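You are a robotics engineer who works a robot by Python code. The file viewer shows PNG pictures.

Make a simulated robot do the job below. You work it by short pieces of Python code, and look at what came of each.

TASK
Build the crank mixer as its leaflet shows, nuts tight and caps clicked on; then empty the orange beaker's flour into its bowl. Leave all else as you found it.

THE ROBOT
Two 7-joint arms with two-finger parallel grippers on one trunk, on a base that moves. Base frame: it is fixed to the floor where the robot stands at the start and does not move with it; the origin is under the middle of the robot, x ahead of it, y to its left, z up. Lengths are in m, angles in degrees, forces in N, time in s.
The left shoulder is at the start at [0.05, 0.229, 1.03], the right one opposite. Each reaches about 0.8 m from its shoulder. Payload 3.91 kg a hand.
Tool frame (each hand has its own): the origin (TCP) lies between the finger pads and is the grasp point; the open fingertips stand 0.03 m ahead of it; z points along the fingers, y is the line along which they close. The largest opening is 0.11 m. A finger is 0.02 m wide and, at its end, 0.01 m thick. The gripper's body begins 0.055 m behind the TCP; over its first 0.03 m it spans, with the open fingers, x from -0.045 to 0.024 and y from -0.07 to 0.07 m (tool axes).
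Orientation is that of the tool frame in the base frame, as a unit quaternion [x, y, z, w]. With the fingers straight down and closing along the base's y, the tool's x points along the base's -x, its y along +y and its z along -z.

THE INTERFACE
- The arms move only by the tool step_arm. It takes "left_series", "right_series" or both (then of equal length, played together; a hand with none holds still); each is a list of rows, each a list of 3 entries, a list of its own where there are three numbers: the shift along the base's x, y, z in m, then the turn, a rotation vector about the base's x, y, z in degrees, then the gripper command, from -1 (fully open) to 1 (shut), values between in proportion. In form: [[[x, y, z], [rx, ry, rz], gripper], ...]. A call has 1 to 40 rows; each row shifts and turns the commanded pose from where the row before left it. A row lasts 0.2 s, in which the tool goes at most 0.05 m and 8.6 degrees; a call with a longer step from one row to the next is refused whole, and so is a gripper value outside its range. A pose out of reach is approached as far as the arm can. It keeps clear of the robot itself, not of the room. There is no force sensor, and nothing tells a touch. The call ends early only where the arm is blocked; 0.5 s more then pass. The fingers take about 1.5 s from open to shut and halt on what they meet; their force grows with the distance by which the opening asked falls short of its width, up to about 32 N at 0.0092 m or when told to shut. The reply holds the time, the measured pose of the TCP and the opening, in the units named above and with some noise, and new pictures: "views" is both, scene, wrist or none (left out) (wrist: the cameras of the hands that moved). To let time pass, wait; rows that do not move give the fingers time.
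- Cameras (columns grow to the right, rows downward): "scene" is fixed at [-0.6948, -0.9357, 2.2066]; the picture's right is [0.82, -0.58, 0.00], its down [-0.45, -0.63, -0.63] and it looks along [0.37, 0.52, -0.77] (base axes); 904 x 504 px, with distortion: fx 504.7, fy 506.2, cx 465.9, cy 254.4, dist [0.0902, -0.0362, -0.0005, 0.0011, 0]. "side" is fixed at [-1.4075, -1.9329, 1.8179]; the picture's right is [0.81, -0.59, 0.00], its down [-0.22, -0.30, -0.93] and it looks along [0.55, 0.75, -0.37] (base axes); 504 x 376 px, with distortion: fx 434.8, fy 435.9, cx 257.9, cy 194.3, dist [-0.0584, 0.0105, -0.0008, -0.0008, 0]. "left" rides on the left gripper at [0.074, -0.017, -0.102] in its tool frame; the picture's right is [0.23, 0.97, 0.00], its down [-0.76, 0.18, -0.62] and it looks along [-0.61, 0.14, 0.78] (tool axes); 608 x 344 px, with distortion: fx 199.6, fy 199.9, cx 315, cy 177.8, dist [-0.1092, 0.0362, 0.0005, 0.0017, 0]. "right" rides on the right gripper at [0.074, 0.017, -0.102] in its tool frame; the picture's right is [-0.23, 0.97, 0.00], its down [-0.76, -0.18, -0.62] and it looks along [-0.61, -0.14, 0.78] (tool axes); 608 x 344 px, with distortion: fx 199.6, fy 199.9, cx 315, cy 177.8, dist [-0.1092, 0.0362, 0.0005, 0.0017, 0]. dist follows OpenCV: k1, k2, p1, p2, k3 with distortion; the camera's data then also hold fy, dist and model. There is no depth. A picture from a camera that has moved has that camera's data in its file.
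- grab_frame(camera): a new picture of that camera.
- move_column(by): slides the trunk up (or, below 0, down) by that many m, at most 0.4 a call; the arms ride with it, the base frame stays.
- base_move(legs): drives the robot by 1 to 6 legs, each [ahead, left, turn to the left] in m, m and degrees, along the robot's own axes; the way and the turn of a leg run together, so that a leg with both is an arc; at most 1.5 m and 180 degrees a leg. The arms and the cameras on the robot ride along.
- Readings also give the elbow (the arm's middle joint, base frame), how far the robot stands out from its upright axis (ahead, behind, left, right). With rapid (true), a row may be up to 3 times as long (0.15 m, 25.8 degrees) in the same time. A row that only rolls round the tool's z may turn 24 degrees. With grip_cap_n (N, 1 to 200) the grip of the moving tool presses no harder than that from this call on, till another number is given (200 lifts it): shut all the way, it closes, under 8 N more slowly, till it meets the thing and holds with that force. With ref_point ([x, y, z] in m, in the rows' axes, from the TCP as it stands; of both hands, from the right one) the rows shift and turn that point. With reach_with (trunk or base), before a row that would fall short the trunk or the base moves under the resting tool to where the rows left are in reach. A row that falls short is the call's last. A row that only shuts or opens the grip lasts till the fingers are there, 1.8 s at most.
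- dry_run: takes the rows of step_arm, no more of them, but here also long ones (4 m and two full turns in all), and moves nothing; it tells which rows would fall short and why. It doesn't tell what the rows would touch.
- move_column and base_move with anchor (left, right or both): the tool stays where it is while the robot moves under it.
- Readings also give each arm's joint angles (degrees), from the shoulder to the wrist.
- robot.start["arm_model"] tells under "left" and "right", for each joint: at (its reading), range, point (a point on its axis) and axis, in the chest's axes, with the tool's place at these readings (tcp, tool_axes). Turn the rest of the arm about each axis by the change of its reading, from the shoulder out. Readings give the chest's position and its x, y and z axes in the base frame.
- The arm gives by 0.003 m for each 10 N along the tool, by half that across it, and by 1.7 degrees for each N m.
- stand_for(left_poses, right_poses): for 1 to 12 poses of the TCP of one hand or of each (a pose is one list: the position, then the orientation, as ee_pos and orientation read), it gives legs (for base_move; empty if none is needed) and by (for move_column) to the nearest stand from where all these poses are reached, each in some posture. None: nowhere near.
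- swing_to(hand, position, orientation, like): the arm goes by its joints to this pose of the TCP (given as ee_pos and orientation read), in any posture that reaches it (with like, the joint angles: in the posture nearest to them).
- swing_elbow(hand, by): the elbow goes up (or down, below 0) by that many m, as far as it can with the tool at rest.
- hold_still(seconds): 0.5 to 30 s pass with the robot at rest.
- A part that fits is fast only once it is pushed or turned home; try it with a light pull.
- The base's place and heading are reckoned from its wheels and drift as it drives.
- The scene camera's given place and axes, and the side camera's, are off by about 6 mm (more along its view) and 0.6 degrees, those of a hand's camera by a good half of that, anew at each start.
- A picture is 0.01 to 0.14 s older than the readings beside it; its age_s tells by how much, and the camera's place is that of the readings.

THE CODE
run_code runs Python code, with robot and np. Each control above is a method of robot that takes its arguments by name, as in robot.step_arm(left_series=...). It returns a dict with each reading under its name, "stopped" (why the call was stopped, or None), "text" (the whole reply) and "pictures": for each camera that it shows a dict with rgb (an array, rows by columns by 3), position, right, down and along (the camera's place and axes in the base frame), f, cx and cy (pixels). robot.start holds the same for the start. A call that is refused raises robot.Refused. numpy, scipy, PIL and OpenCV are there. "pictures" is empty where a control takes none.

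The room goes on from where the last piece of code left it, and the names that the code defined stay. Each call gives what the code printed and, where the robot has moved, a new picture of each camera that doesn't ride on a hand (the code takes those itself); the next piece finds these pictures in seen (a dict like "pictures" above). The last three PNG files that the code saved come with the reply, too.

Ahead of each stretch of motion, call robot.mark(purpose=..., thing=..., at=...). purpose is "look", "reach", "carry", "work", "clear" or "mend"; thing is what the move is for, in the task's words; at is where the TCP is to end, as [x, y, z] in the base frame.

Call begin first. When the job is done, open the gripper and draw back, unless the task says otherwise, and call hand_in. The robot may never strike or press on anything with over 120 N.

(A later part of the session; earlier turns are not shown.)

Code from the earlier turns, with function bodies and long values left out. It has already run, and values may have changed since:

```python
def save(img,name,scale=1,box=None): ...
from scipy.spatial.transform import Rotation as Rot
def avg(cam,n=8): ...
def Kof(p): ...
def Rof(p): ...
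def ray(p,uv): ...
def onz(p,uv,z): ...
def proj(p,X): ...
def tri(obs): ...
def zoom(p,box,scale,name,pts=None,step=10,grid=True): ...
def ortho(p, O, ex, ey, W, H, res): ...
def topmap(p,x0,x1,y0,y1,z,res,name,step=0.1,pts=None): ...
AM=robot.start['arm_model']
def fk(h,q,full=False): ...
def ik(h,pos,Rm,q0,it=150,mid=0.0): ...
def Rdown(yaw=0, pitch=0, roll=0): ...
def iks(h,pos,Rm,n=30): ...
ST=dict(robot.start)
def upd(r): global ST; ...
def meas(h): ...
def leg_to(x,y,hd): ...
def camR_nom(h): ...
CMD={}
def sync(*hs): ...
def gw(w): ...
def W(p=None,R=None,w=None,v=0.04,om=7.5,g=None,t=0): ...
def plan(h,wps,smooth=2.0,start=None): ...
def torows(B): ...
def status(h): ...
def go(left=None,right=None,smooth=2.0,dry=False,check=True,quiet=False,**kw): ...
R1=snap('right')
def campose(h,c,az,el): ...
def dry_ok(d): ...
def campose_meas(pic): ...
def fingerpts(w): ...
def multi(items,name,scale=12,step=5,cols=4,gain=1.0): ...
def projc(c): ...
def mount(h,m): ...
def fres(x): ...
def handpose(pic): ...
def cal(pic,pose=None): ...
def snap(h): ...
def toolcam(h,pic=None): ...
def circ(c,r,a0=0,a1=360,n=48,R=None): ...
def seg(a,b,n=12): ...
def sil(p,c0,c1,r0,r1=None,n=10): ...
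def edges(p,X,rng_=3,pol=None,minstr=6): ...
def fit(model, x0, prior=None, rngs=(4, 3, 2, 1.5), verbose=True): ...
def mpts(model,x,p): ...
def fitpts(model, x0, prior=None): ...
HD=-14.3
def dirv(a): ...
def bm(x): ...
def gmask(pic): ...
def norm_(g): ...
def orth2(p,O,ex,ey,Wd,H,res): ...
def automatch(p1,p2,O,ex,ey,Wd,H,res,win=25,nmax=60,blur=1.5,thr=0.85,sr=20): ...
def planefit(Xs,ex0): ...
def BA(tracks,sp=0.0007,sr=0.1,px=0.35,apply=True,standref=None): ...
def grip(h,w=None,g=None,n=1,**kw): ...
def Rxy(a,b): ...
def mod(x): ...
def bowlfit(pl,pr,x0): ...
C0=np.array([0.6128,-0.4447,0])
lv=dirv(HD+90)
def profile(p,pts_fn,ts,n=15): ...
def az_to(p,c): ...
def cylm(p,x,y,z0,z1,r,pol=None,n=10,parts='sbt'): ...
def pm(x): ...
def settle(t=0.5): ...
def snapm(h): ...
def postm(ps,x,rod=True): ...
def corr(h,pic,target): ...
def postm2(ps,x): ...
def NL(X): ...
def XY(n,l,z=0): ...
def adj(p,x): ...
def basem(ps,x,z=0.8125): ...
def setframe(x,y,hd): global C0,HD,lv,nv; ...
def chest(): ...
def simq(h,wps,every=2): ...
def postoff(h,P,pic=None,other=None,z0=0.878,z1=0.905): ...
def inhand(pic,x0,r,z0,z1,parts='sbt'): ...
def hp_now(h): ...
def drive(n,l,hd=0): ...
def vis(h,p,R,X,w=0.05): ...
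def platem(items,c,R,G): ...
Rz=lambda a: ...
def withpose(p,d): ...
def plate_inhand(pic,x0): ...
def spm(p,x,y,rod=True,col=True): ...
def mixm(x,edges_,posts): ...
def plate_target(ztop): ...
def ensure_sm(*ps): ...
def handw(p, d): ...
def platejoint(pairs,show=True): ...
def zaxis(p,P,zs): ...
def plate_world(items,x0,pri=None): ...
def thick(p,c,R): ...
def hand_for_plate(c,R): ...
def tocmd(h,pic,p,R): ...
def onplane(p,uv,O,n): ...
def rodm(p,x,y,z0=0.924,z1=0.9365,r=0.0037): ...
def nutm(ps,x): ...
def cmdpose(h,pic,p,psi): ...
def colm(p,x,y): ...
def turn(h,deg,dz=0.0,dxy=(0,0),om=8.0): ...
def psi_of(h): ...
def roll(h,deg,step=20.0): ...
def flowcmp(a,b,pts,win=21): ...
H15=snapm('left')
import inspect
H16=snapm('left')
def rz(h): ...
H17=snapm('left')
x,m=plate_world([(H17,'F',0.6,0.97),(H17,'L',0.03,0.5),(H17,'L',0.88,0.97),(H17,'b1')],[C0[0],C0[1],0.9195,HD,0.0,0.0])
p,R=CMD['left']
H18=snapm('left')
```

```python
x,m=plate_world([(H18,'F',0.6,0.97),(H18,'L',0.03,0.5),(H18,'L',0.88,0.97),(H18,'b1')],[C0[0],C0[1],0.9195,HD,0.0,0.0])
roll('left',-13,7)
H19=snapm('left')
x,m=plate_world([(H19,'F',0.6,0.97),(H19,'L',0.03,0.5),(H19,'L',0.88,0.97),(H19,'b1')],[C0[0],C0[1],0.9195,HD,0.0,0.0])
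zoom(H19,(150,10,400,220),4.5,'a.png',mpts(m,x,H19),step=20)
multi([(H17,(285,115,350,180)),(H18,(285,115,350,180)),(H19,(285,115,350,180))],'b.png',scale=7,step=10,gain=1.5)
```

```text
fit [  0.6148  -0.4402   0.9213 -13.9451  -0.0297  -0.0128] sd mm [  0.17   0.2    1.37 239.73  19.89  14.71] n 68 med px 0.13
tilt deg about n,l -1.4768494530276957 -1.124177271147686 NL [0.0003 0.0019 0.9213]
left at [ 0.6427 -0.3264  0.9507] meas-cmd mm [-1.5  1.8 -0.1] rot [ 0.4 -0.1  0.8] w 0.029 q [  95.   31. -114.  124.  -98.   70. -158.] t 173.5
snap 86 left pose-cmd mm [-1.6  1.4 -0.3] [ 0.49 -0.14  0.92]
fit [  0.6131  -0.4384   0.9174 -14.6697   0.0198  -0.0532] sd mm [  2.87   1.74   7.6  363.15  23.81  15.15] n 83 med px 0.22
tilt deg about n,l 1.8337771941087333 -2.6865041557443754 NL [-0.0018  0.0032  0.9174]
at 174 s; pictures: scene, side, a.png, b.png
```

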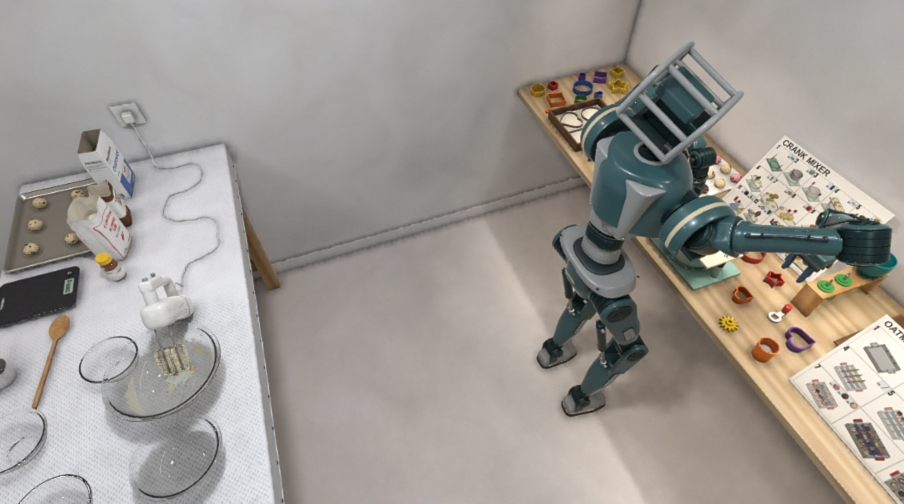

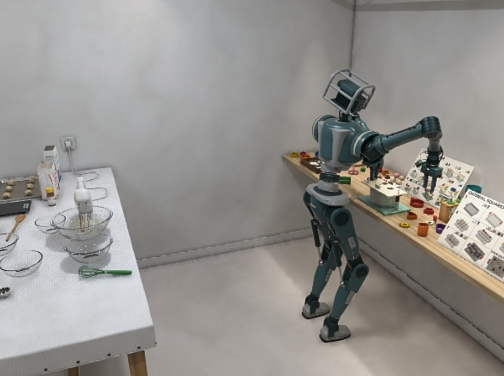

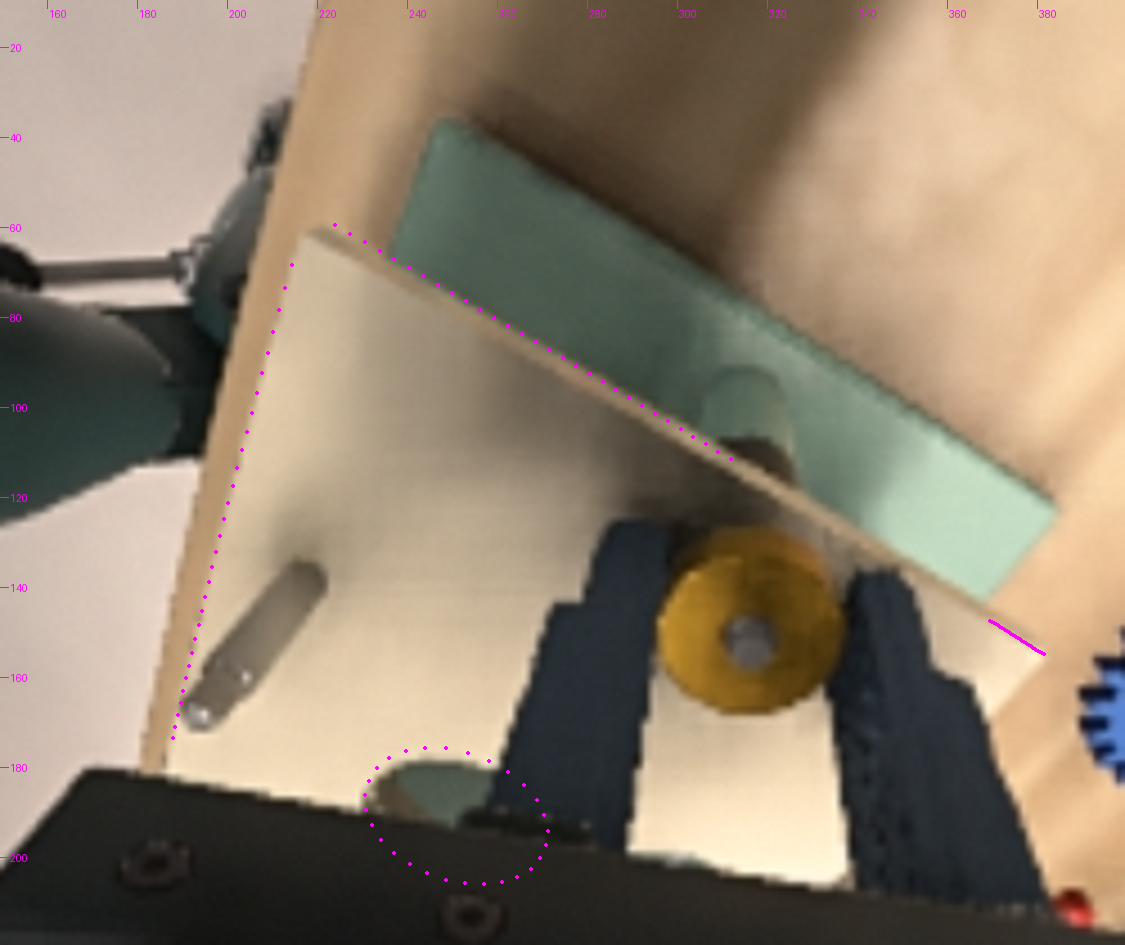

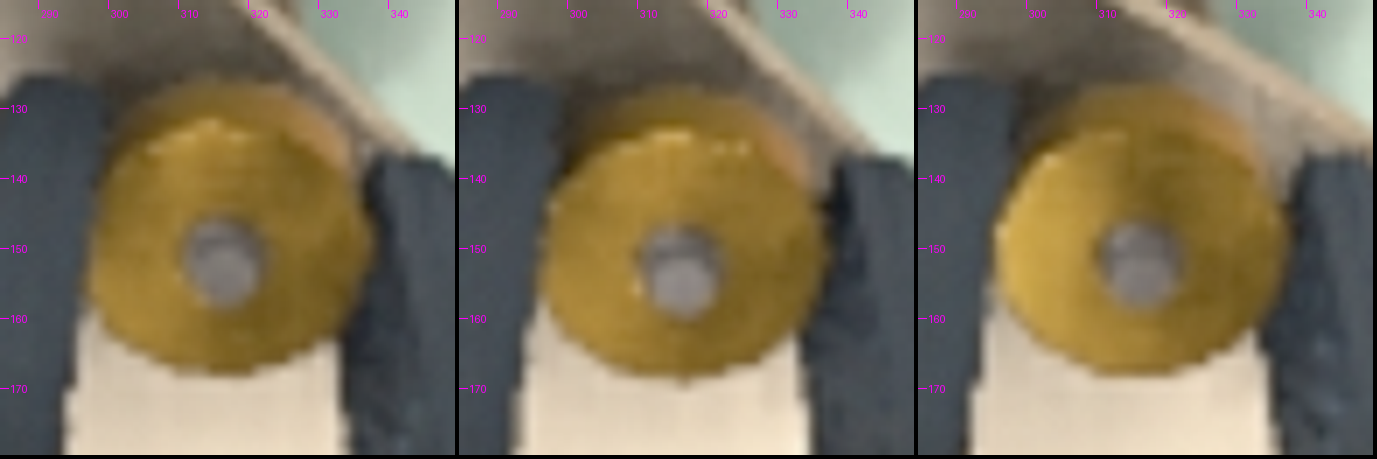

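```python
pics={k:v for k,v in globals().items() if isinstance(v,dict) and 'rgb' in v}
T=XY(0.243,-0.777,0.81)
for k,v in pics.items():
    try:
        u=proj(v,T).ravel(); c=(T-np.array(v['position']))@Rof(v)
        if c[2]>0 and 0<u[0]<v['rgb'].shape[1] and 0<u[1]<v['rgb'].shape[0]: print(k,v.get('hand'),NL(np.array(v['position'])).round(2),u.round(),round(c[2],2))
    except Exception as e: pass
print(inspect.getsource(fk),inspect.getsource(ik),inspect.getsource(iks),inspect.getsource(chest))
print(robot.start['arm_model']['left'])
print({k:v for k,v in ST.items() if k!='text'})
```

```text
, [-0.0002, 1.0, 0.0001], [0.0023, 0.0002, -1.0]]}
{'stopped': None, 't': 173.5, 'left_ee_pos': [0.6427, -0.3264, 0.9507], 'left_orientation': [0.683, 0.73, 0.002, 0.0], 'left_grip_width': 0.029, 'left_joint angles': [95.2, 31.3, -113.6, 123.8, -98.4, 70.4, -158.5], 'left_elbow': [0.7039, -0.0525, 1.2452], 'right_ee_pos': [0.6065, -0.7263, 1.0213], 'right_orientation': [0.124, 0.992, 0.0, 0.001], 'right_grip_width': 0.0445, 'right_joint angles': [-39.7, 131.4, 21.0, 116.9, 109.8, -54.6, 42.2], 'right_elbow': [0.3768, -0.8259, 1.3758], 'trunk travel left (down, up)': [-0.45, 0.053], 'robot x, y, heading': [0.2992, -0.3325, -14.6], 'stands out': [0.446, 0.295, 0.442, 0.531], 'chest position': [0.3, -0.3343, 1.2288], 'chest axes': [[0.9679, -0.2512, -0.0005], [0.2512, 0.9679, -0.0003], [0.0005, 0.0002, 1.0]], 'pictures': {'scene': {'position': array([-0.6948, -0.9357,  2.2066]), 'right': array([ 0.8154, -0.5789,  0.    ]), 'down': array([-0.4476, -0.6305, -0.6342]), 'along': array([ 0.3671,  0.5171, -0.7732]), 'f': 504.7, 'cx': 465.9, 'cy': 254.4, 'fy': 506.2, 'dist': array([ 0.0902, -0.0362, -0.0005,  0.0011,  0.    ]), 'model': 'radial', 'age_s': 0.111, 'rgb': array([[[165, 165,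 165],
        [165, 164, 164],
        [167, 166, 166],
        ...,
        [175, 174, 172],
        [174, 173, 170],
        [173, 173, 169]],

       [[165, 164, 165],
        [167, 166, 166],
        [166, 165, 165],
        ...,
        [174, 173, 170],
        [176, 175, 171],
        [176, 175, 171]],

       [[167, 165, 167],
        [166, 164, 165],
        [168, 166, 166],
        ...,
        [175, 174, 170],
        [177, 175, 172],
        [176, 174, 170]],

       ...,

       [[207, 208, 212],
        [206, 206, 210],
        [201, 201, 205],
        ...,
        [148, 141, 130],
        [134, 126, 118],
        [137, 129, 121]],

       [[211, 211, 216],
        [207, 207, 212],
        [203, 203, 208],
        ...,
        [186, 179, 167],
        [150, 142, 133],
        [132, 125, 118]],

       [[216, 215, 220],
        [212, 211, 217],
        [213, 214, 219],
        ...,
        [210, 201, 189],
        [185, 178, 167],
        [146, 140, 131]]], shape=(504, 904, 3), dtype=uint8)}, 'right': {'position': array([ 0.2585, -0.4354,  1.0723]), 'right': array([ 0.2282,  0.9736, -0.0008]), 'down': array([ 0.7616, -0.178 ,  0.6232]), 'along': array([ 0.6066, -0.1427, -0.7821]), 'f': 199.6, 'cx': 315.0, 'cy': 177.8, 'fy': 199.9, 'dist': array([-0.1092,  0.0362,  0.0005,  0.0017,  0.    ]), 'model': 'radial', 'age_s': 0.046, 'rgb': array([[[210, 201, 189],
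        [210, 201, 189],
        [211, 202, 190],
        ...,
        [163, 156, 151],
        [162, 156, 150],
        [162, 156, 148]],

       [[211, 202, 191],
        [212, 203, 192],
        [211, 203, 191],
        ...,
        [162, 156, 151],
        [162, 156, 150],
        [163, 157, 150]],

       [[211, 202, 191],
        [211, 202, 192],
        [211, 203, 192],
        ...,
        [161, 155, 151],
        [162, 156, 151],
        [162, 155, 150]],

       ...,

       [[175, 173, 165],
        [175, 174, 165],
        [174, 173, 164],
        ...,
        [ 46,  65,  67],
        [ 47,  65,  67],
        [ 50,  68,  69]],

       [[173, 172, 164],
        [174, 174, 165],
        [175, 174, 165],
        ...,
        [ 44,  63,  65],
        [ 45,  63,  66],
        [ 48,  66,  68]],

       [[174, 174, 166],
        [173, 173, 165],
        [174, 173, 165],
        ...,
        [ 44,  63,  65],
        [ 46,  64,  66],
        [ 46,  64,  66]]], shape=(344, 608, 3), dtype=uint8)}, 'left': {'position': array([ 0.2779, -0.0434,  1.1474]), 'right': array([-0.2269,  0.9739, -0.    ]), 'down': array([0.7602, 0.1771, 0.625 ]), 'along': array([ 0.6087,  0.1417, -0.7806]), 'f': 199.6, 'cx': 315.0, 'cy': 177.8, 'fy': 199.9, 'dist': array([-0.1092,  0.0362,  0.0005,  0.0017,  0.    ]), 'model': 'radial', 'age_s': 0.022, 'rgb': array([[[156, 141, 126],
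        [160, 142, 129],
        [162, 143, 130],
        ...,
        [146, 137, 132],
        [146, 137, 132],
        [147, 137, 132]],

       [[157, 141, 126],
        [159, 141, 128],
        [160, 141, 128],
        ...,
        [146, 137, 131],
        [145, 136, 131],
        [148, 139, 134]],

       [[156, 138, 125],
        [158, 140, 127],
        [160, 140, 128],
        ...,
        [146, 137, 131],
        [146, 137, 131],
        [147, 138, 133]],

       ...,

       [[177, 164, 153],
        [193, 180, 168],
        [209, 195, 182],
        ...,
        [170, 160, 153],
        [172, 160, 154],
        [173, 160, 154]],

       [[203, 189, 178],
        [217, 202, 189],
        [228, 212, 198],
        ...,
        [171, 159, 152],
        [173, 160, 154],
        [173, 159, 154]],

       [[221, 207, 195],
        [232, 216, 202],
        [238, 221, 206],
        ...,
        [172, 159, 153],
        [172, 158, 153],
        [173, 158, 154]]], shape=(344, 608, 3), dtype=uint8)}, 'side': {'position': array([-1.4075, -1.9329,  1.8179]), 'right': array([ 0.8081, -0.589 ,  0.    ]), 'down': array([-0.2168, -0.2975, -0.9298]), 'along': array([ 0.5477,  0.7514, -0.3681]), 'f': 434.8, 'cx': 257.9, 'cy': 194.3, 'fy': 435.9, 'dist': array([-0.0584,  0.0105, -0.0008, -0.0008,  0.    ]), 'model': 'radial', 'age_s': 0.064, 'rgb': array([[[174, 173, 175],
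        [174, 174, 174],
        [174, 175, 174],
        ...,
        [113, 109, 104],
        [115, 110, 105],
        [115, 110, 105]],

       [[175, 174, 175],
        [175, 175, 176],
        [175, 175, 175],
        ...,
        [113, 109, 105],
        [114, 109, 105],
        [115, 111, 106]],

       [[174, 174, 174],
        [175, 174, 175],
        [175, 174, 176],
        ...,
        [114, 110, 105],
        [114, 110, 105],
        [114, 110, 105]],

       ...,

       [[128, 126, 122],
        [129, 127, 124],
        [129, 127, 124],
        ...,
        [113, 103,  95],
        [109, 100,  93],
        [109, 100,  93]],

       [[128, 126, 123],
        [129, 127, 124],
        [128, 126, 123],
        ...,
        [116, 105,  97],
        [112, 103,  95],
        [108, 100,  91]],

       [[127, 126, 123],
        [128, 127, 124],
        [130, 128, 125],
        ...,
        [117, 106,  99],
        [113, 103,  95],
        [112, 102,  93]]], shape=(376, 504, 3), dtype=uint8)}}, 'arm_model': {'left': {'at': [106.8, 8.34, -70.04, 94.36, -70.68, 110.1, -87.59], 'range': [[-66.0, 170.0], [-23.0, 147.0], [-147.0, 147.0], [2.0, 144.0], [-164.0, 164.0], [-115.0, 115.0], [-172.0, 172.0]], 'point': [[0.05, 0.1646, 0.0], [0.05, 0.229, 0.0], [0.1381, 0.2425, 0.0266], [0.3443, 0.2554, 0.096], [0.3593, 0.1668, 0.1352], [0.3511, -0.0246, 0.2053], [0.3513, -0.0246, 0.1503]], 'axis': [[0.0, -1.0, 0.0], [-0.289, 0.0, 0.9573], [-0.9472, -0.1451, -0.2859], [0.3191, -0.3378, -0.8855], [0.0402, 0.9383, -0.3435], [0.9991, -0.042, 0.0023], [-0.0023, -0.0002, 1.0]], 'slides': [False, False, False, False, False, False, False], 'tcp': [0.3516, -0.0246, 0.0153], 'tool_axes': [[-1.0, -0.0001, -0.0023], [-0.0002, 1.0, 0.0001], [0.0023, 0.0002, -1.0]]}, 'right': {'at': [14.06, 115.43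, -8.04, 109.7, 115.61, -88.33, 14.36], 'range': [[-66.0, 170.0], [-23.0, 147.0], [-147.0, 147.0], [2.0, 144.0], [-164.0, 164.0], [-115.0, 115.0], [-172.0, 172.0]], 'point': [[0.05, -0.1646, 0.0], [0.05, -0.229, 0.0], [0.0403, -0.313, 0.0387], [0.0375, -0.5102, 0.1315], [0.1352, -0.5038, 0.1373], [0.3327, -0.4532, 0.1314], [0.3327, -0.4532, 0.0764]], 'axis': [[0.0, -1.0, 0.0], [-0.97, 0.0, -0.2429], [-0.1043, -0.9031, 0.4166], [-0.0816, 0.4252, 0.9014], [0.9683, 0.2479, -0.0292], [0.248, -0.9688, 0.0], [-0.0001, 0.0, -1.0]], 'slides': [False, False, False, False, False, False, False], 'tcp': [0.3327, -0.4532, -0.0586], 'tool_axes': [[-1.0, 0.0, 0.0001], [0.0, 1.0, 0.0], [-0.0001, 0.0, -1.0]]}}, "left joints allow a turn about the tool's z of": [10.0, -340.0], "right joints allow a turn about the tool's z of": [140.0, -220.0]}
at 174 s; pictures: none, as the robot has not moved
```

```python
for k,v in pics.items():
    try:
        u=proj(v,T).ravel(); c=(T-np.array(v['position']))@Rof(v)
        if c[2]>0 and 0<u[0]<v['rgb'].shape[1] and 0<u[1]<v['rgb'].shape[0]: print(k,v.get('hand'),NL(np.array(v['position'])).round(2),u.round(),round(c[2],2))
    except Exception as e: pass
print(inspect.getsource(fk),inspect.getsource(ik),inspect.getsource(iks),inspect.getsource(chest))
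Rn=snapm('right'); save(Rn['rgb'],'a.png',2)
S=avg('scene',1); zoom(S,(700,220,904,504),4,'b.png',step=20)
```

```text
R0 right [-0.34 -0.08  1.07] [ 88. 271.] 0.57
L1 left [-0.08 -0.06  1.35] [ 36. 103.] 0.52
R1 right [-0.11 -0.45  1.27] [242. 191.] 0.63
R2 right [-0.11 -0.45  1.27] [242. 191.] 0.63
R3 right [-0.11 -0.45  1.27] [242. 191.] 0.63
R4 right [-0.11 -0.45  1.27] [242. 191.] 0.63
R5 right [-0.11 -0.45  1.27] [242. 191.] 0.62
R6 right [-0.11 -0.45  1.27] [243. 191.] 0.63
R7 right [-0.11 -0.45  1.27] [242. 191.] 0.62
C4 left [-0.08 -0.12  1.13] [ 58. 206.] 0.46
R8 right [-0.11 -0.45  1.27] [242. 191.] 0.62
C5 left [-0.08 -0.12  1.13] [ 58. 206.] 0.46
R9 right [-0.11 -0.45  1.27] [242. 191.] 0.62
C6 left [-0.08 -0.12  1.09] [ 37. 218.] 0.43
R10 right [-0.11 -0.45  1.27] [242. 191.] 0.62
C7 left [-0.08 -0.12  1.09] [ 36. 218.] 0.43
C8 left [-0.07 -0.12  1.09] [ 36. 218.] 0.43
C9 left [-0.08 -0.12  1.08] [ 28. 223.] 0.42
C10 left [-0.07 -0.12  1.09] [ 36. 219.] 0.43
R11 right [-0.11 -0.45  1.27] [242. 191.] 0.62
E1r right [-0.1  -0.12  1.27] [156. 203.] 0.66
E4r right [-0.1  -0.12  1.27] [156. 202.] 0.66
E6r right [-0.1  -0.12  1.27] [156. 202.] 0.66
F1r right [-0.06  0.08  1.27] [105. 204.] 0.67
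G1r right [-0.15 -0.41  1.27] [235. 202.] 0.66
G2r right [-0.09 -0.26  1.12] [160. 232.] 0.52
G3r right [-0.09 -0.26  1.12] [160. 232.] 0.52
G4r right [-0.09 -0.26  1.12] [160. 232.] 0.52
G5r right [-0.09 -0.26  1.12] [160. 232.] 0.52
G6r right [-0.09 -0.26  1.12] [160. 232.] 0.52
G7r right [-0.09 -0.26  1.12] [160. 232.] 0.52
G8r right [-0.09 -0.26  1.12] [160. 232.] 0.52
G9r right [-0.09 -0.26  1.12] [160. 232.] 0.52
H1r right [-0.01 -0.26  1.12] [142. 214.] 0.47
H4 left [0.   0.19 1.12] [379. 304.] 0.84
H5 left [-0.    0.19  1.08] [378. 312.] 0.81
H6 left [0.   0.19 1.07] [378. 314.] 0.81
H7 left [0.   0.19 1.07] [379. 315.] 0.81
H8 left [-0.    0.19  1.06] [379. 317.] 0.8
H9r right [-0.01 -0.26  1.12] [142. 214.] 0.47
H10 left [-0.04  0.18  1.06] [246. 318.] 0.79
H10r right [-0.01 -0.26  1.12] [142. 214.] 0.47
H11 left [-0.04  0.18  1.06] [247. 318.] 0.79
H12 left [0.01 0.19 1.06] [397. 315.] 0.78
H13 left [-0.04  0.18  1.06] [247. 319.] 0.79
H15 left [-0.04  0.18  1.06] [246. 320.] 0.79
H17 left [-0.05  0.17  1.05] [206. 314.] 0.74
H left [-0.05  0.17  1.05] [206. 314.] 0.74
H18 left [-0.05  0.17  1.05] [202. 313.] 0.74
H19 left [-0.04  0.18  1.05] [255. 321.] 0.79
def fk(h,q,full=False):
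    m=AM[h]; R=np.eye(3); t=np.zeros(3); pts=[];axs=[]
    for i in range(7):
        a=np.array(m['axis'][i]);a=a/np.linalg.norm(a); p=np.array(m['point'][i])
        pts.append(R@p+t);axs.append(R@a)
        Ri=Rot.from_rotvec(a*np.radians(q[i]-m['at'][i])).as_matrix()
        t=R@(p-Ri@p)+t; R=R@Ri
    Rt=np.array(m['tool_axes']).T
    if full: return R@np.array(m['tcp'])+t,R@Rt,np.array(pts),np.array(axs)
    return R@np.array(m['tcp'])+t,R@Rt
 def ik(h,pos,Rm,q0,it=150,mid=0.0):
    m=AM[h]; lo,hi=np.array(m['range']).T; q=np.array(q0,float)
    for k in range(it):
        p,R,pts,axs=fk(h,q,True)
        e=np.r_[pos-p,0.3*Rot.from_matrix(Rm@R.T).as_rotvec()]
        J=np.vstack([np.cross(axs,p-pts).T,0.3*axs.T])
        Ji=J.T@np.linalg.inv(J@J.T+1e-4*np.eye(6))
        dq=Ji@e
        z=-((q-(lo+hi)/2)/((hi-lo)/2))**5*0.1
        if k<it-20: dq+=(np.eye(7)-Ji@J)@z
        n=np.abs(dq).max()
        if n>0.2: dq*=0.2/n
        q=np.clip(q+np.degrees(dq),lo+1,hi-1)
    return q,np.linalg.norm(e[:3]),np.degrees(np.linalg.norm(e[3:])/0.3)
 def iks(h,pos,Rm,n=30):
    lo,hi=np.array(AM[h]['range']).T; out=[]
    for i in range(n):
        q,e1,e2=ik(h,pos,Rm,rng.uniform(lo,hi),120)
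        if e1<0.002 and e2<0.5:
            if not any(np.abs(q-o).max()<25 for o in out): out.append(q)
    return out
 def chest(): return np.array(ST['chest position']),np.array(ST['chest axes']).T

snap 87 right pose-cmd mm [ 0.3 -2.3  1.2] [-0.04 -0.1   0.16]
at 174 s; pictures: a.png, b.png
```

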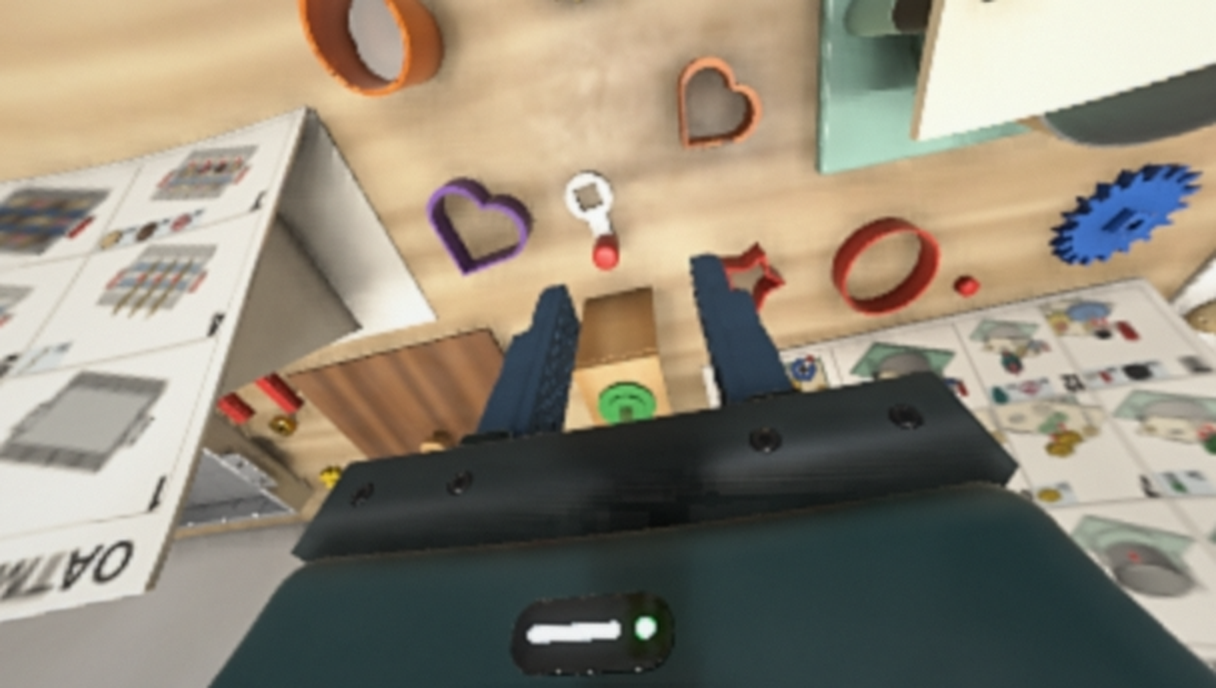

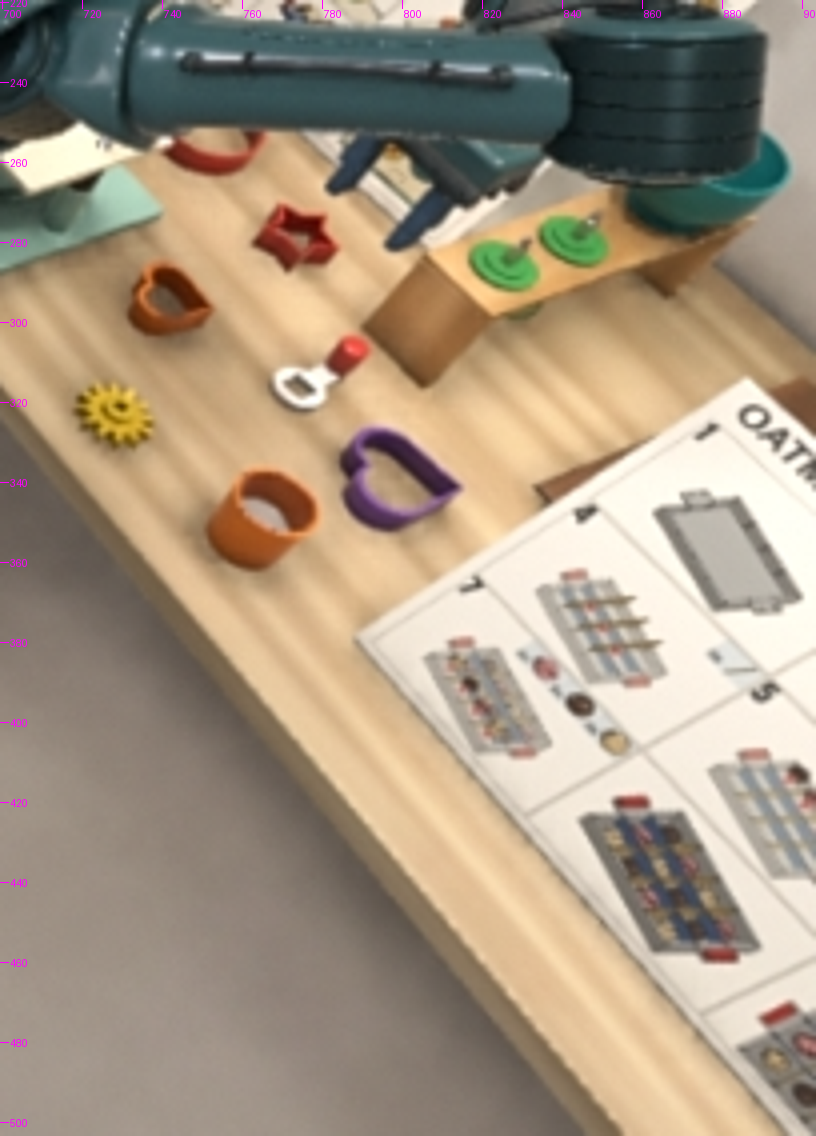

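```python
def chest_at(n,l,z,hd=0): return XY(n,l,z),Rz(HD+hd)
def armpts(h,q,c,Rc):
    p,R,pts,axs=fk(h,q,True); return c+pts@Rc.T,c+Rc@p,Rc@R
LEAF=np.array([XY(-0.04+s*0.147,l,0.802+s*0.261) for s in np.linspace(0.3,1,12) for l in np.linspace(-0.495,-0.93,45)])
def segd(P,a,b):
    t=np.clip((P-a)@(b-a)/((b-a)@(b-a)),0,1); return np.linalg.norm(P-(a+t[:,None]*(b-a)),axis=1).min()
def clear(h,q,c,Rc,OB=None):
    OB=LEAF if OB is None else OB
    P,tcp,R=armpts(h,q,c,Rc)
    return np.array([segd(OB,P[1],P[3]),segd(OB,P[3],P[5]),segd(OB,P[5],tcp)])
for h in('left','right'):
    P=fk(h,AM[h]['at'],True)[2]; print(h,np.linalg.norm(P[3]-P[1]),np.linalg.norm(P[5]-P[3]))
def sols(h,n,l,z,psi,bn,bl,bz,pitch=0,hd=0,N=25):
    c,Rc=chest_at(bn,bl,bz,hd); out=iks(h,Rc.T@(XY(n,l,z)-c),Rc.T@Rdown(HD+psi,pitch),N)
    return [(q,clear(h,q,c,Rc),NL(armpts(h,q,c,Rc)[0][3])) for q in out]
for name,h,t in(('gear2','right',(0.36,-0.78,0.84)),('nut2','left',(0.243,-0.777,0.8345))):
    for bl in(-0.62,-0.72):
        S_=sols(h,*t,0,-0.24,bl,1.23)
        print(name,h,bl,len(S_))
        for q,cl,el in sorted(S_,key=lambda s:-s[1][1])[:4]: print('  ',q.round(),cl.round(3),el.round(2))
```

```text
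left 0.3106854518641 0.30065383749421865
right 0.3106798030126838 0.3006527066234395
gear2 right -0.62 3
   [ 68.  12. -84.  38.  76. -74.  27.] [0.056 0.048 0.255] [ 0.1  -0.89  1.12]
   [  68.   12.  -84.   38. -105.   74. -153.] [0.055 0.048 0.255] [ 0.1  -0.89  1.12]
   [ 52.  -2. -15.  38.  10. -89.  11.] [0.033 0.006 0.255] [ 0.06 -0.83  1.05]
gear2 right -0.72 3
   [  70.   -8.  -91.   17.  -97.   72. -154.] [0.064 0.056 0.255] [ 0.1  -0.89  1.13]
   [ 69.  -8. -82.  17.  73. -73.  26.] [0.061 0.052 0.255] [ 0.09 -0.89  1.12]
   [ 62. -12. -31.  17.  22. -79.  21.] [0.048 0.036 0.255] [ 0.09 -0.88  1.11]
nut2 left -0.62 0
nut2 left -0.72 3
   [  69.   -4.  -98.   56. -104.   73. -117.] [0.055 0.04  0.141] [ 0.1  -0.53  1.12]
   [ 64.  -3. -90.  56.  68. -77.  62.] [0.039 0.023 0.142] [ 0.09 -0.53  1.1 ]
   [ 45. -10. -52.  56.  29. -93.  48.] [0.047 0.004 0.141] [ 0.03 -0.56  1.03]
at 174 s; pictures: none, as the robot has not moved
```

```python
def selfmotion(h,q,pos,Rm,marg=6,step=0.04,N=120):
    lo,hi=np.array(AM[h]['range']).T; out=[q.copy()]
    for sg in(1,-1):
        qq=q.copy(); prev=None
        for k in range(N):
            p,R,pts,axs=fk(h,qq,True); J=np.vstack([np.cross(axs,p-pts).T,0.3*axs.T])
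            nz=np.linalg.svd(J)[2][-1]
            if prev is None: nz=nz*np.sign(nz[2])*sg
            elif nz@prev<0: nz=-nz
            prev=nz; qq=qq+np.degrees(nz*step)
            for _ in range(2):
                p,R,pts,axs=fk(h,qq,True); J=np.vstack([np.cross(axs,p-pts).T,0.3*axs.T])
                e=np.r_[pos-p,0.3*Rot.from_matrix(Rm@R.T).as_rotvec()]; qq=qq+np.degrees(np.linalg.pinv(J)@e)
            if (qq<lo+marg).any() or (qq>hi-marg).any(): break
            out.append(qq.copy())
    return out
def best(h,t,psi,bn,bl,bz,hd=0,pitch=0,seeds=None):
    c,Rc=chest_at(bn,bl,bz,hd); pos=Rc.T@(XY(*t)-c); Rm=Rc.T@Rdown(HD+psi,pitch); res=[]
    for s in seeds or [[70,10,-90,50,75,-75,30],[70,10,-90,50,-100,75,-100],[-40,131,21,60,110,-54,42]]:
        q,e1,e2=ik(h,pos,Rm,s,120)
        if e1<0.002 and e2<0.5:
            L=selfmotion(h,q,pos,Rm); cl=[clear(h,a,c,Rc)[:2].min() for a in L]; k=int(np.argmax(cl)); res.append((round(cl[k],3),L[k].round()))
    return res
for bl,hd in((-0.5,0),(-0.6,0),(-0.7,0),(-0.78,0)):
    for bz in(1.23,1.28):
        print(bl,hd,bz,'R gear',best('right',(0.36,-0.78,0.84),0,-0.24,bl,bz,hd))
        print('          L nut',best('left',(0.243,-0.777,0.8345),0,-0.24,bl,bz,hd))
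        print('          R nut',best('right',(0.243,-0.777,0.8345),0,-0.24,bl,bz,hd)[:1])
```

```text
-0.5 0 1.23 R gear [(np.float64(0.106), array([  85.,   18., -140.,   40.,  132.,  -56.,   11.])), (np.float64(0.092), array([  81.,   21., -124.,   40.,  -65.,   60., -166.]))]
          L nut []
          R nut [(np.float64(0.081), array([  95.,   36., -140.,   84.,  102.,  -44.,   41.]))]
-0.5 0 1.28 R gear [(np.float64(0.099), array([  74.,   12., -141.,   22.,  138.,  -57.,    3.]))]
          L nut []
          R nut [(np.float64(0.088), array([  88.,   32., -141.,   76.,  104.,  -39.,   38.]))]
-0.6 0 1.23 R gear [(np.float64(0.11), array([  85.,    8., -141.,   40.,  131.,  -56.,   21.])), (np.float64(0.11), array([  85.,    8., -140.,   40.,  -50.,   56., -159.]))]
          L nut []
          R nut [(np.float64(0.093), array([  95.,   22., -140.,   83.,  104.,  -43.,   53.]))]
-0.6 0 1.28 R gear [(np.float64(0.1), array([  74.,    2., -141.,   23.,  134.,  -57.,   14.])), (np.float64(0.1), array([  74.,    2., -140.,   22.,  -46.,   57., -166.]))]
          L nut []
          R nut [(np.float64(0.096), array([  87.,   20., -140.,   76.,  103.,  -40.,   52.]))]
-0.7 0 1.23 R gear [(np.float64(0.088), array([  80.,   -6., -140.,   25.,  132.,  -62.,   25.])), (np.float64(0.088), array([  80.,   -6., -140.,   25.,  -48.,   62., -155.]))]
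          L nut [(np.float64(0.08), array([  86.,  -17., -137.,   51.,  120.,  -54.,   59.])), (np.float64(0.08), array([  86.,  -17., -137.,   51.,  -60.,   53., -121.]))]
          R nut [(np.float64(0.098), array([  94.,    6., -140.,   77.,  111.,  -43.,   60.]))]
-0.7 0 1.28 R gear []
          L nut [(np.float64(0.07), array([  73.,  -17., -128.,   39.,  106.,  -57.,   56.])), (np.float64(0.07), array([  73.,  -17., -128.,   39.,  -74.,   57., -124.]))]
          R nut [(np.float64(0.099), array([  86.,    4., -140.,   69.,  109.,  -42.,   58.]))]
-0.78 0 1.23 R gear []
          L nut [(np.float64(0.095), array([  92.,   -5., -140.,   67.,  118.,  -46.,   60.])), (np.float64(0.096), array([  92.,   -6., -141.,   67.,  -62.,   46., -120.]))]
          R nut [(np.float64(0.095), array([  92.,   -6., -140.,   66.,  118.,  -46.,   60.]))]
-0.78 0 1.28 R gear []
          L nut [(np.float64(0.094), array([  84.,   -7., -141.,   59.,  115.,  -45.,   58.])), (np.float64(0.094), array([  84.,   -7., -141.,   59.,  -65.,   45., -122.]))]
          R nut [(np.float64(0.094), array([  83.,   -8., -141.,   58.,  116.,  -45.,   58.]))]
at 174 s; pictures: none, as the robot has not moved
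```

```python
np.set_printoptions(suppress=True,linewidth=200)
def fmt(r): return '; '.join('%.3f %s'%(a,b.astype(int).tolist()) for a,b in r)
sd=[[70,10,-90,50,75,-75,30],[-40,131,21,60,110,-54,42],[-55,135,30,70,110,-54,42]]
for hd,bn in((20,-0.26),(35,-0.28),(50,-0.30)):
  for sl in(-0.68,-0.58):
    # base l such that right shoulder is at l=sl
    bl=sl-(0.05*np.sin(np.radians(hd))-0.229*np.cos(np.radians(hd)))
    for bz in(1.28,):
        print('hd',hd,'bl %.2f'%bl,bz,'R gear',fmt(best('right',(0.36,-0.78,0.84),0,bn,bl,bz,hd,seeds=sd)))
        print('                   R nut',fmt(best('right',(0.243,-0.777,0.8345),0,bn,bl,bz,hd,seeds=sd)))
```

```text
hd 20 bl -0.48 1.28 R gear 0.150 [83, 47, -141, 53, 127, -44, 12]
                   R nut 0.094 [88, 65, -139, 88, 91, -39, 43]
hd 20 bl -0.38 1.28 R gear 0.132 [76, 51, -140, 38, 141, -49, -8]
                   R nut 0.083 [87, 73, -140, 79, 103, -38, 20]
hd 35 bl -0.52 1.28 R gear 0.166 [84, 66, -140, 64, 120, -41, 19]
                   R nut 0.100 [88, 83, -141, 94, 84, -38, 49]; 0.100 [88, 83, -141, 94, 84, -38, 49]
hd 35 bl -0.42 1.28 R gear 0.155 [78, 71, -141, 52, 137, -43, -4]
                   R nut 0.111 [-60, 105, -13, 85, 128, -20, 11]; 0.111 [-60, 105, -13, 85, 128, -20, 11]; 0.110 [-60, 105, -13, 85, 128, -20, 11]
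hd 50 bl -0.57 1.28 R gear 0.176 [84, 83, -141, 69, 118, -38, 23]; 0.176 [84, 83, -140, 69, 118, -39, 23]
                   R nut 0.129 [-60, 113, -24, 97, 137, -5, 24]; 0.129 [-60, 113, -24, 97, 137, -5, 24]; 0.129 [-60, 113, -24, 97, 137, -5, 24]
hd 50 bl -0.47 1.28 R gear 0.169 [74, 86, -140, 57, 140, -38, -3]; 0.169 [74, 86, -141, 57, 140, -38, -3]; 0.169 [74, 86, -141, 57, 140, -38, -3]
                   R nut 0.121 [-29, 101, -55, 88, 157, -12, -11]; 0.121 [-29, 101, -56, 88, 157, -12, -11]; 0.121 [-29, 101, -55, 88, 157, -12, -11]
at 174 s; pictures: none, as the robot has not moved
```

```python
sd3=[[-40,131,21,60,110,-54,42],[-55,135,30,70,110,-54,42],[-60,113,-24,97,137,-5,24],[-50,140,-10,80,130,-30,0]]
for hd,bn in((0,-0.245),(15,-0.27),(30,-0.29)):
  for bl in(-0.25,-0.33,-0.41,-0.49):
    for bz in(1.23,1.28):
        r=best('right',(0.243,-0.777,0.8345),0,bn,bl,bz,hd,seeds=sd3); r=sorted(r,key=lambda a:-a[0])[:1]
        print('hd',hd,'bl %.2f'%bl,bz,'R nut',fmt(r))
D_=avg('side',1); zoom(D_,(280,60,504,360),4,'a.png',step=20)
```

```text
hd 0 bl -0.25 1.23 R nut 
hd 0 bl -0.25 1.28 R nut 
hd 0 bl -0.33 1.23 R nut 
hd 0 bl -0.33 1.28 R nut 
hd 0 bl -0.41 1.23 R nut 
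hd 0 bl -0.41 1.28 R nut 
hd 0 bl -0.49 1.23 R nut 
hd 0 bl -0.49 1.28 R nut 
hd 15 bl -0.25 1.23 R nut 
hd 15 bl -0.25 1.28 R nut 
hd 15 bl -0.33 1.23 R nut 
hd 15 bl -0.33 1.28 R nut 
hd 15 bl -0.41 1.23 R nut 
hd 15 bl -0.41 1.28 R nut 
hd 15 bl -0.49 1.23 R nut 
hd 15 bl -0.49 1.28 R nut 
hd 30 bl -0.25 1.23 R nut 0.102 [89, 54, 141, 57, -122, -50, -70]
hd 30 bl -0.25 1.28 R nut 0.093 [66, 49, 140, 47, -100, -56, -70]
hd 30 bl -0.33 1.23 R nut 0.115 [91, 38, 133, 75, -105, -48, -77]
hd 30 bl -0.33 1.28 R nut 0.089 [64, 27, 121, 67, -74, -65, -74]
hd 30 bl -0.41 1.23 R nut 0.109 [-57, 121, -21, 87, 156, -21, -9]
hd 30 bl -0.41 1.28 R nut 0.085 [86, 83, -140, 80, 103, -37, 21]
hd 30 bl -0.49 1.23 R nut 0.114 [-60, 128, -13, 95, 141, -17, 15]
hd 30 bl -0.49 1.28 R nut
at 174 s; pictures: a.png
```

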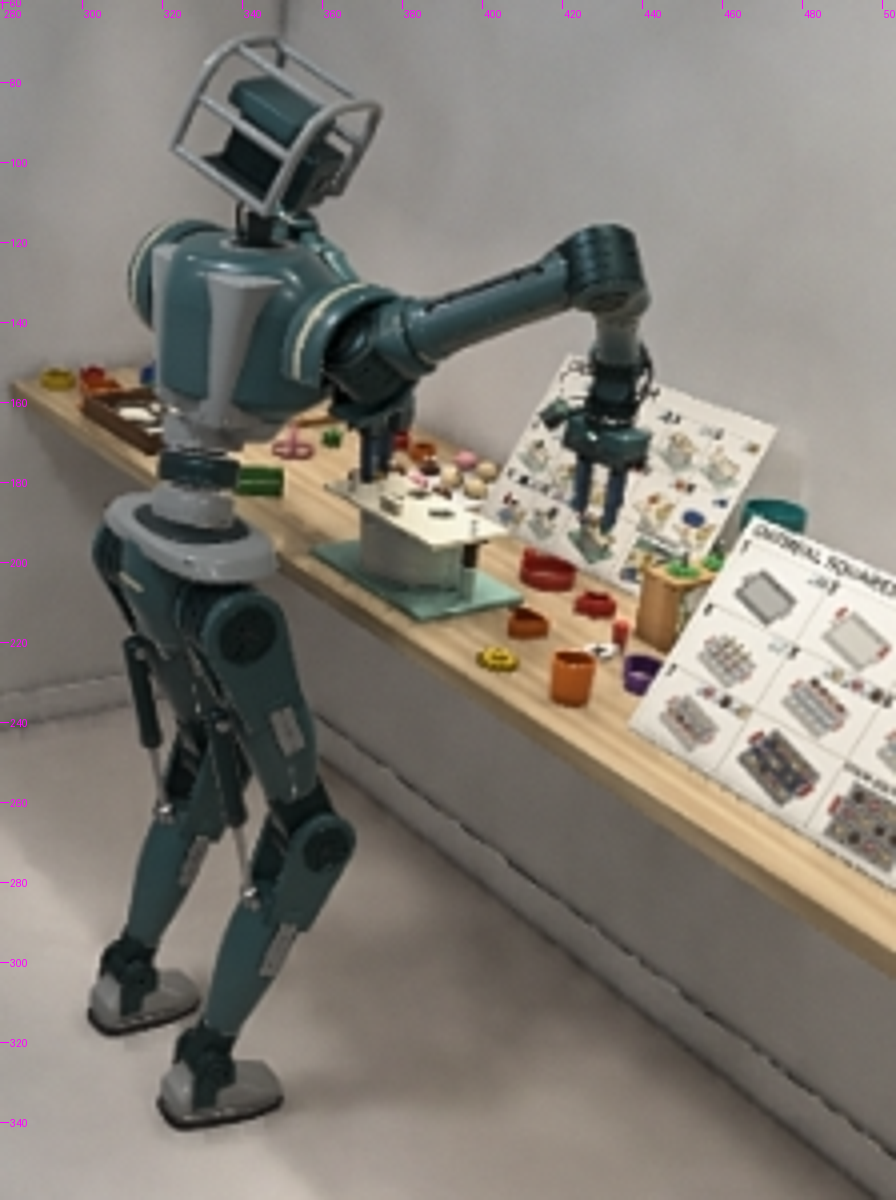

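```python
def track(h,q,c,Rc,poses,N=20):
    # pseudo-inverse tracking through world poses
    out=[q.copy()]; _,p0,R0_=armpts(h,q,c,Rc); q=q.copy()
    for p1,R1_ in poses:
        rv=Rot.from_matrix(R1_@R0_.T).as_rotvec()
        for k in range(1,N+1):
            pos=Rc.T@(p0+(p1-p0)*k/N-c); Rm=Rc.T@Rot.from_rotvec(rv*k/N).as_matrix()@R0_
            for _ in range(3):
                p,R,pts,axs=fk(h,q,True); J=np.vstack([np.cross(axs,p-pts).T,0.3*axs.T])
                e=np.r_[pos-p,0.3*Rot.from_matrix(Rm@R.T).as_rotvec()]; q=q+np.degrees(np.linalg.pinv(J)@e)
        p0,R0_=p1,R1_; out.append(q.copy())
    return out
c,Rc=chest_at(-0.245,-0.60,1.23)
q0=best('right',(0.243,-0.777,0.8345),180,-0.245,-0.60,1.23,seeds=[[95,22,-135,83,104,-43,-127]])[0][1]
for q in track('right',q0,c,Rc,[(XY(0.243,-0.777,z),Rdown(HD+180)) for z in(0.9,1.0,1.1,1.17)]): print(q.round(),clear('right',q,c,Rc).round(3),NL(armpts('right',q,c,Rc)[0][3]).round(2))
qsw=q
save(np.rot90(R1['rgb'],2).copy(),'a.png',4,box=(608-330,344-260,608-170,344-130))
zoom(Rn,(80,160,200,270),9,'b.png')
```

```text
[  95.   21. -140.   82.  105.  -43. -128.] [0.178 0.093 0.141] [ 0.1  -0.93  1.24]
[ 104.   25. -139.   89.  108.  -49. -128.] [0.221 0.123 0.136] [ 0.09 -0.95  1.28]
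[ 116.   29. -135.   95.  114.  -59. -130.] [0.272 0.185 0.136] [ 0.06 -0.97  1.34]
[ 126.   31. -131.   94.  121.  -70. -133.] [0.305 0.262 0.141] [ 0.03 -0.97  1.38]
[ 132.   30. -127.   90.  126.  -79. -136.] [0.32  0.318 0.173] [ 0.02 -0.97  1.4 ]
at 174 s; pictures: a.png, b.png
```

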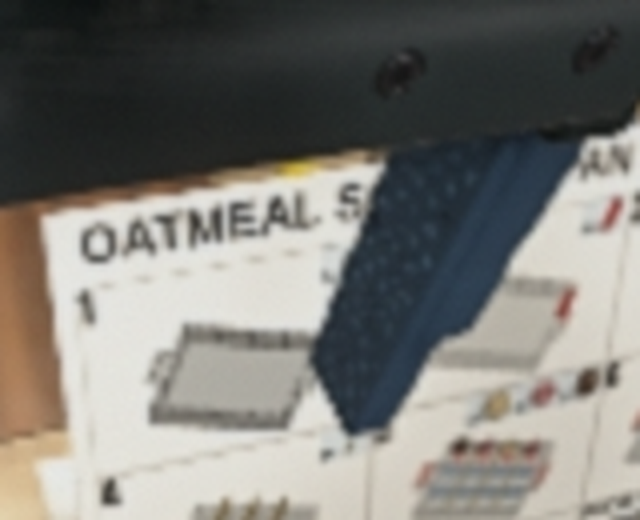

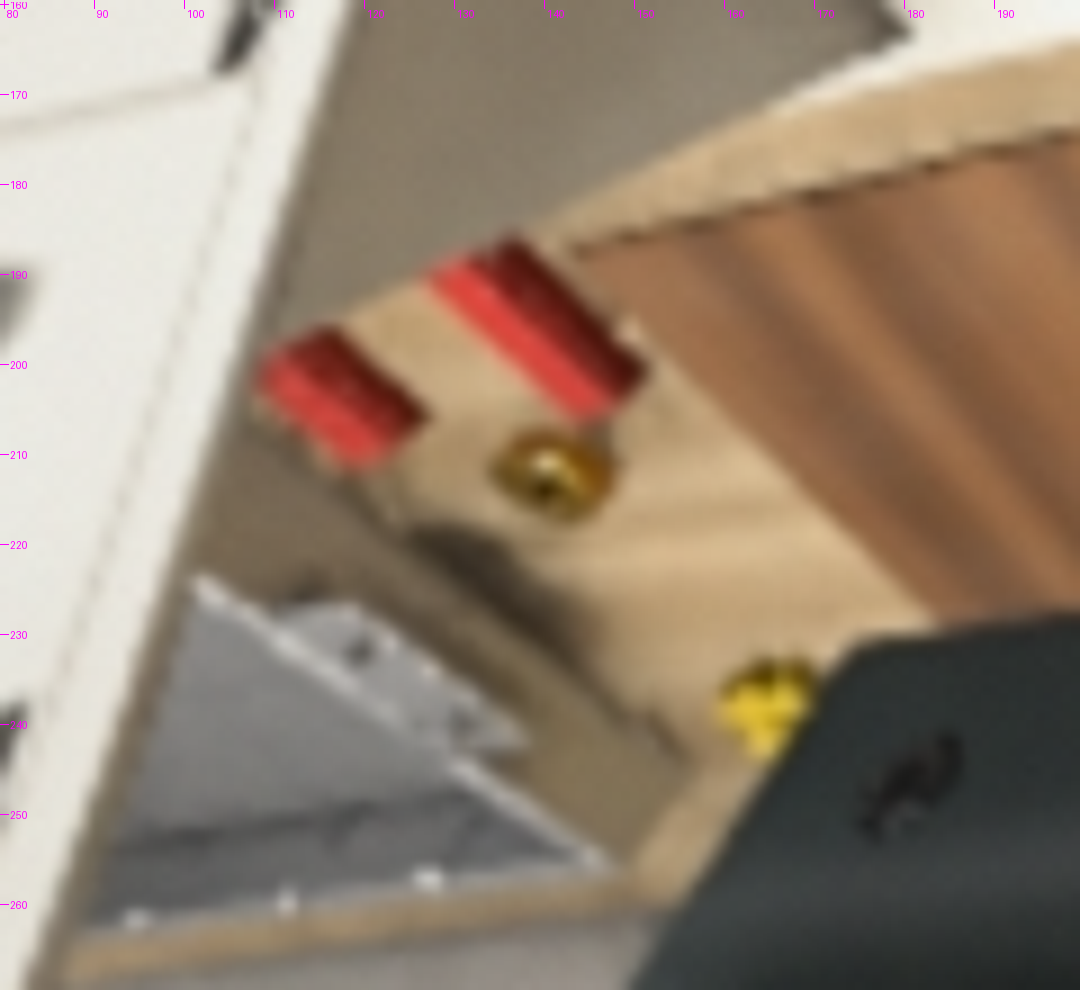

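```python
pl=XY(0.028,0.30,1.15)
robot.mark(purpose='clear',thing='first brass nut',at=pl.tolist())
p,R=CMD['left']; pr,Rr=CMD['right']
go(left=[W(p,w=0.04,t=2),W(p+[0,0,0.04],v=0.025),W(p+[0,0,0.10]+0.03*lv),W(pl,Rdown(HD-60))],
   right=[W(pr,t=2),W(pr+[0,0,0.15])])
La=snapm('left'); save(La['rgb'],'a.png',2)
```

```text
NOT RUN: left hand would fall short: row 10, 11 (row 10: joint 6, 7 at its end (1 is at the shoulder); short by 0.028 m and 2.0 degrees; another posture of the arm reaches the last pose; with reach_with the robot looks for a place from which the rows are in reach)
Traceback (most recent call last):
  File "code104", line 4, in <module>
    go(left=[W(p,w=0.04,t=2),W(p+[0,0,0.04],v=0.025),W(p+[0,0,0.10]+0.03*lv),W(pl,Rdown(HD-60))],
    ~~^^^^^^^^^^^^^^^^^^^^^^^^^^^^^^^^^^^^^^^^^^^^^^^^^^^^^^^^^^^^^^^^^^^^^^^^^^^^^^^^^^^^^^^^^^^
  File "code8", line 54, in go
    if not dry_ok(d): print('NOT RUN:',d['text']); raise RuntimeError('dry run')
                                                   ^^^^^^^^^^^^^^^^^^^^^^^^^^^^^
RuntimeError: dry run
at 174 s; pictures: scene, side
```

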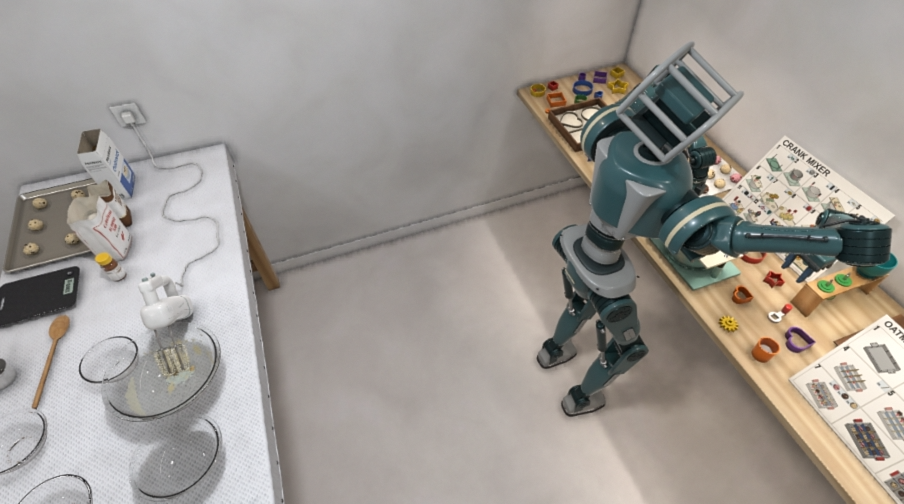

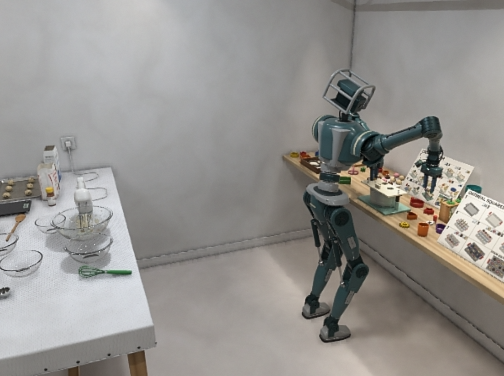

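```python
pl=XY(0.028,0.30,1.09)
wl=[W(p,w=0.04,t=2),W(p+[0,0,0.04],v=0.025),W(p+[0,0,0.08]+0.03*lv,Rdown(HD-62)),W(pl,Rdown(HD-35))]
simq('left',wl)
d=go(left=wl,right=[W(pr,t=2),W(pr+[0,0,0.15])],dry=True); print({k:v for k,v in d.items() if k not in('pictures','text')})
```

```text
[0.002 0.118 0.951] [  93.   32. -111.  123.  -99.   72. -160.] elbow [-0.    0.4   1.24] 0.0
[0.002 0.118 0.951] [  92.   32. -110.  123. -100.   73. -160.] elbow [-0.    0.41  1.23] 0.0
[0.002 0.118 0.97 ] [  94.   33. -108.  124.  -97.   75. -161.] elbow [-0.01  0.41  1.24] 0.0
[0.002 0.139 1.017] [  98.   39. -103.  128.  -90.   80. -157.] elbow [-0.02  0.43  1.26] 0.0
[0.011 0.198 1.05 ] [ 100.   52.  -99.  130.  -86.   85. -155.] elbow [-0.07  0.49  1.26] 0.0
[0.022 0.267 1.077] [ 102.   65.  -95.  128.  -83.   91. -157.] elbow [-0.13  0.53  1.26] 0.0
[0.028 0.3   1.09 ] [ 102.   70.  -93.  126.  -82.   94. -158.] elbow [-0.15  0.54  1.25] 0.0
[0.028 0.3   1.09 ] [ 101.   70.  -92.  126.  -82.   95. -158.] elbow [-0.15  0.54  1.25] 0.0
12 rows; every row is in reach
{'stopped': None, 'every row is in reach': ''}
at 174 s; pictures: scene, side
```

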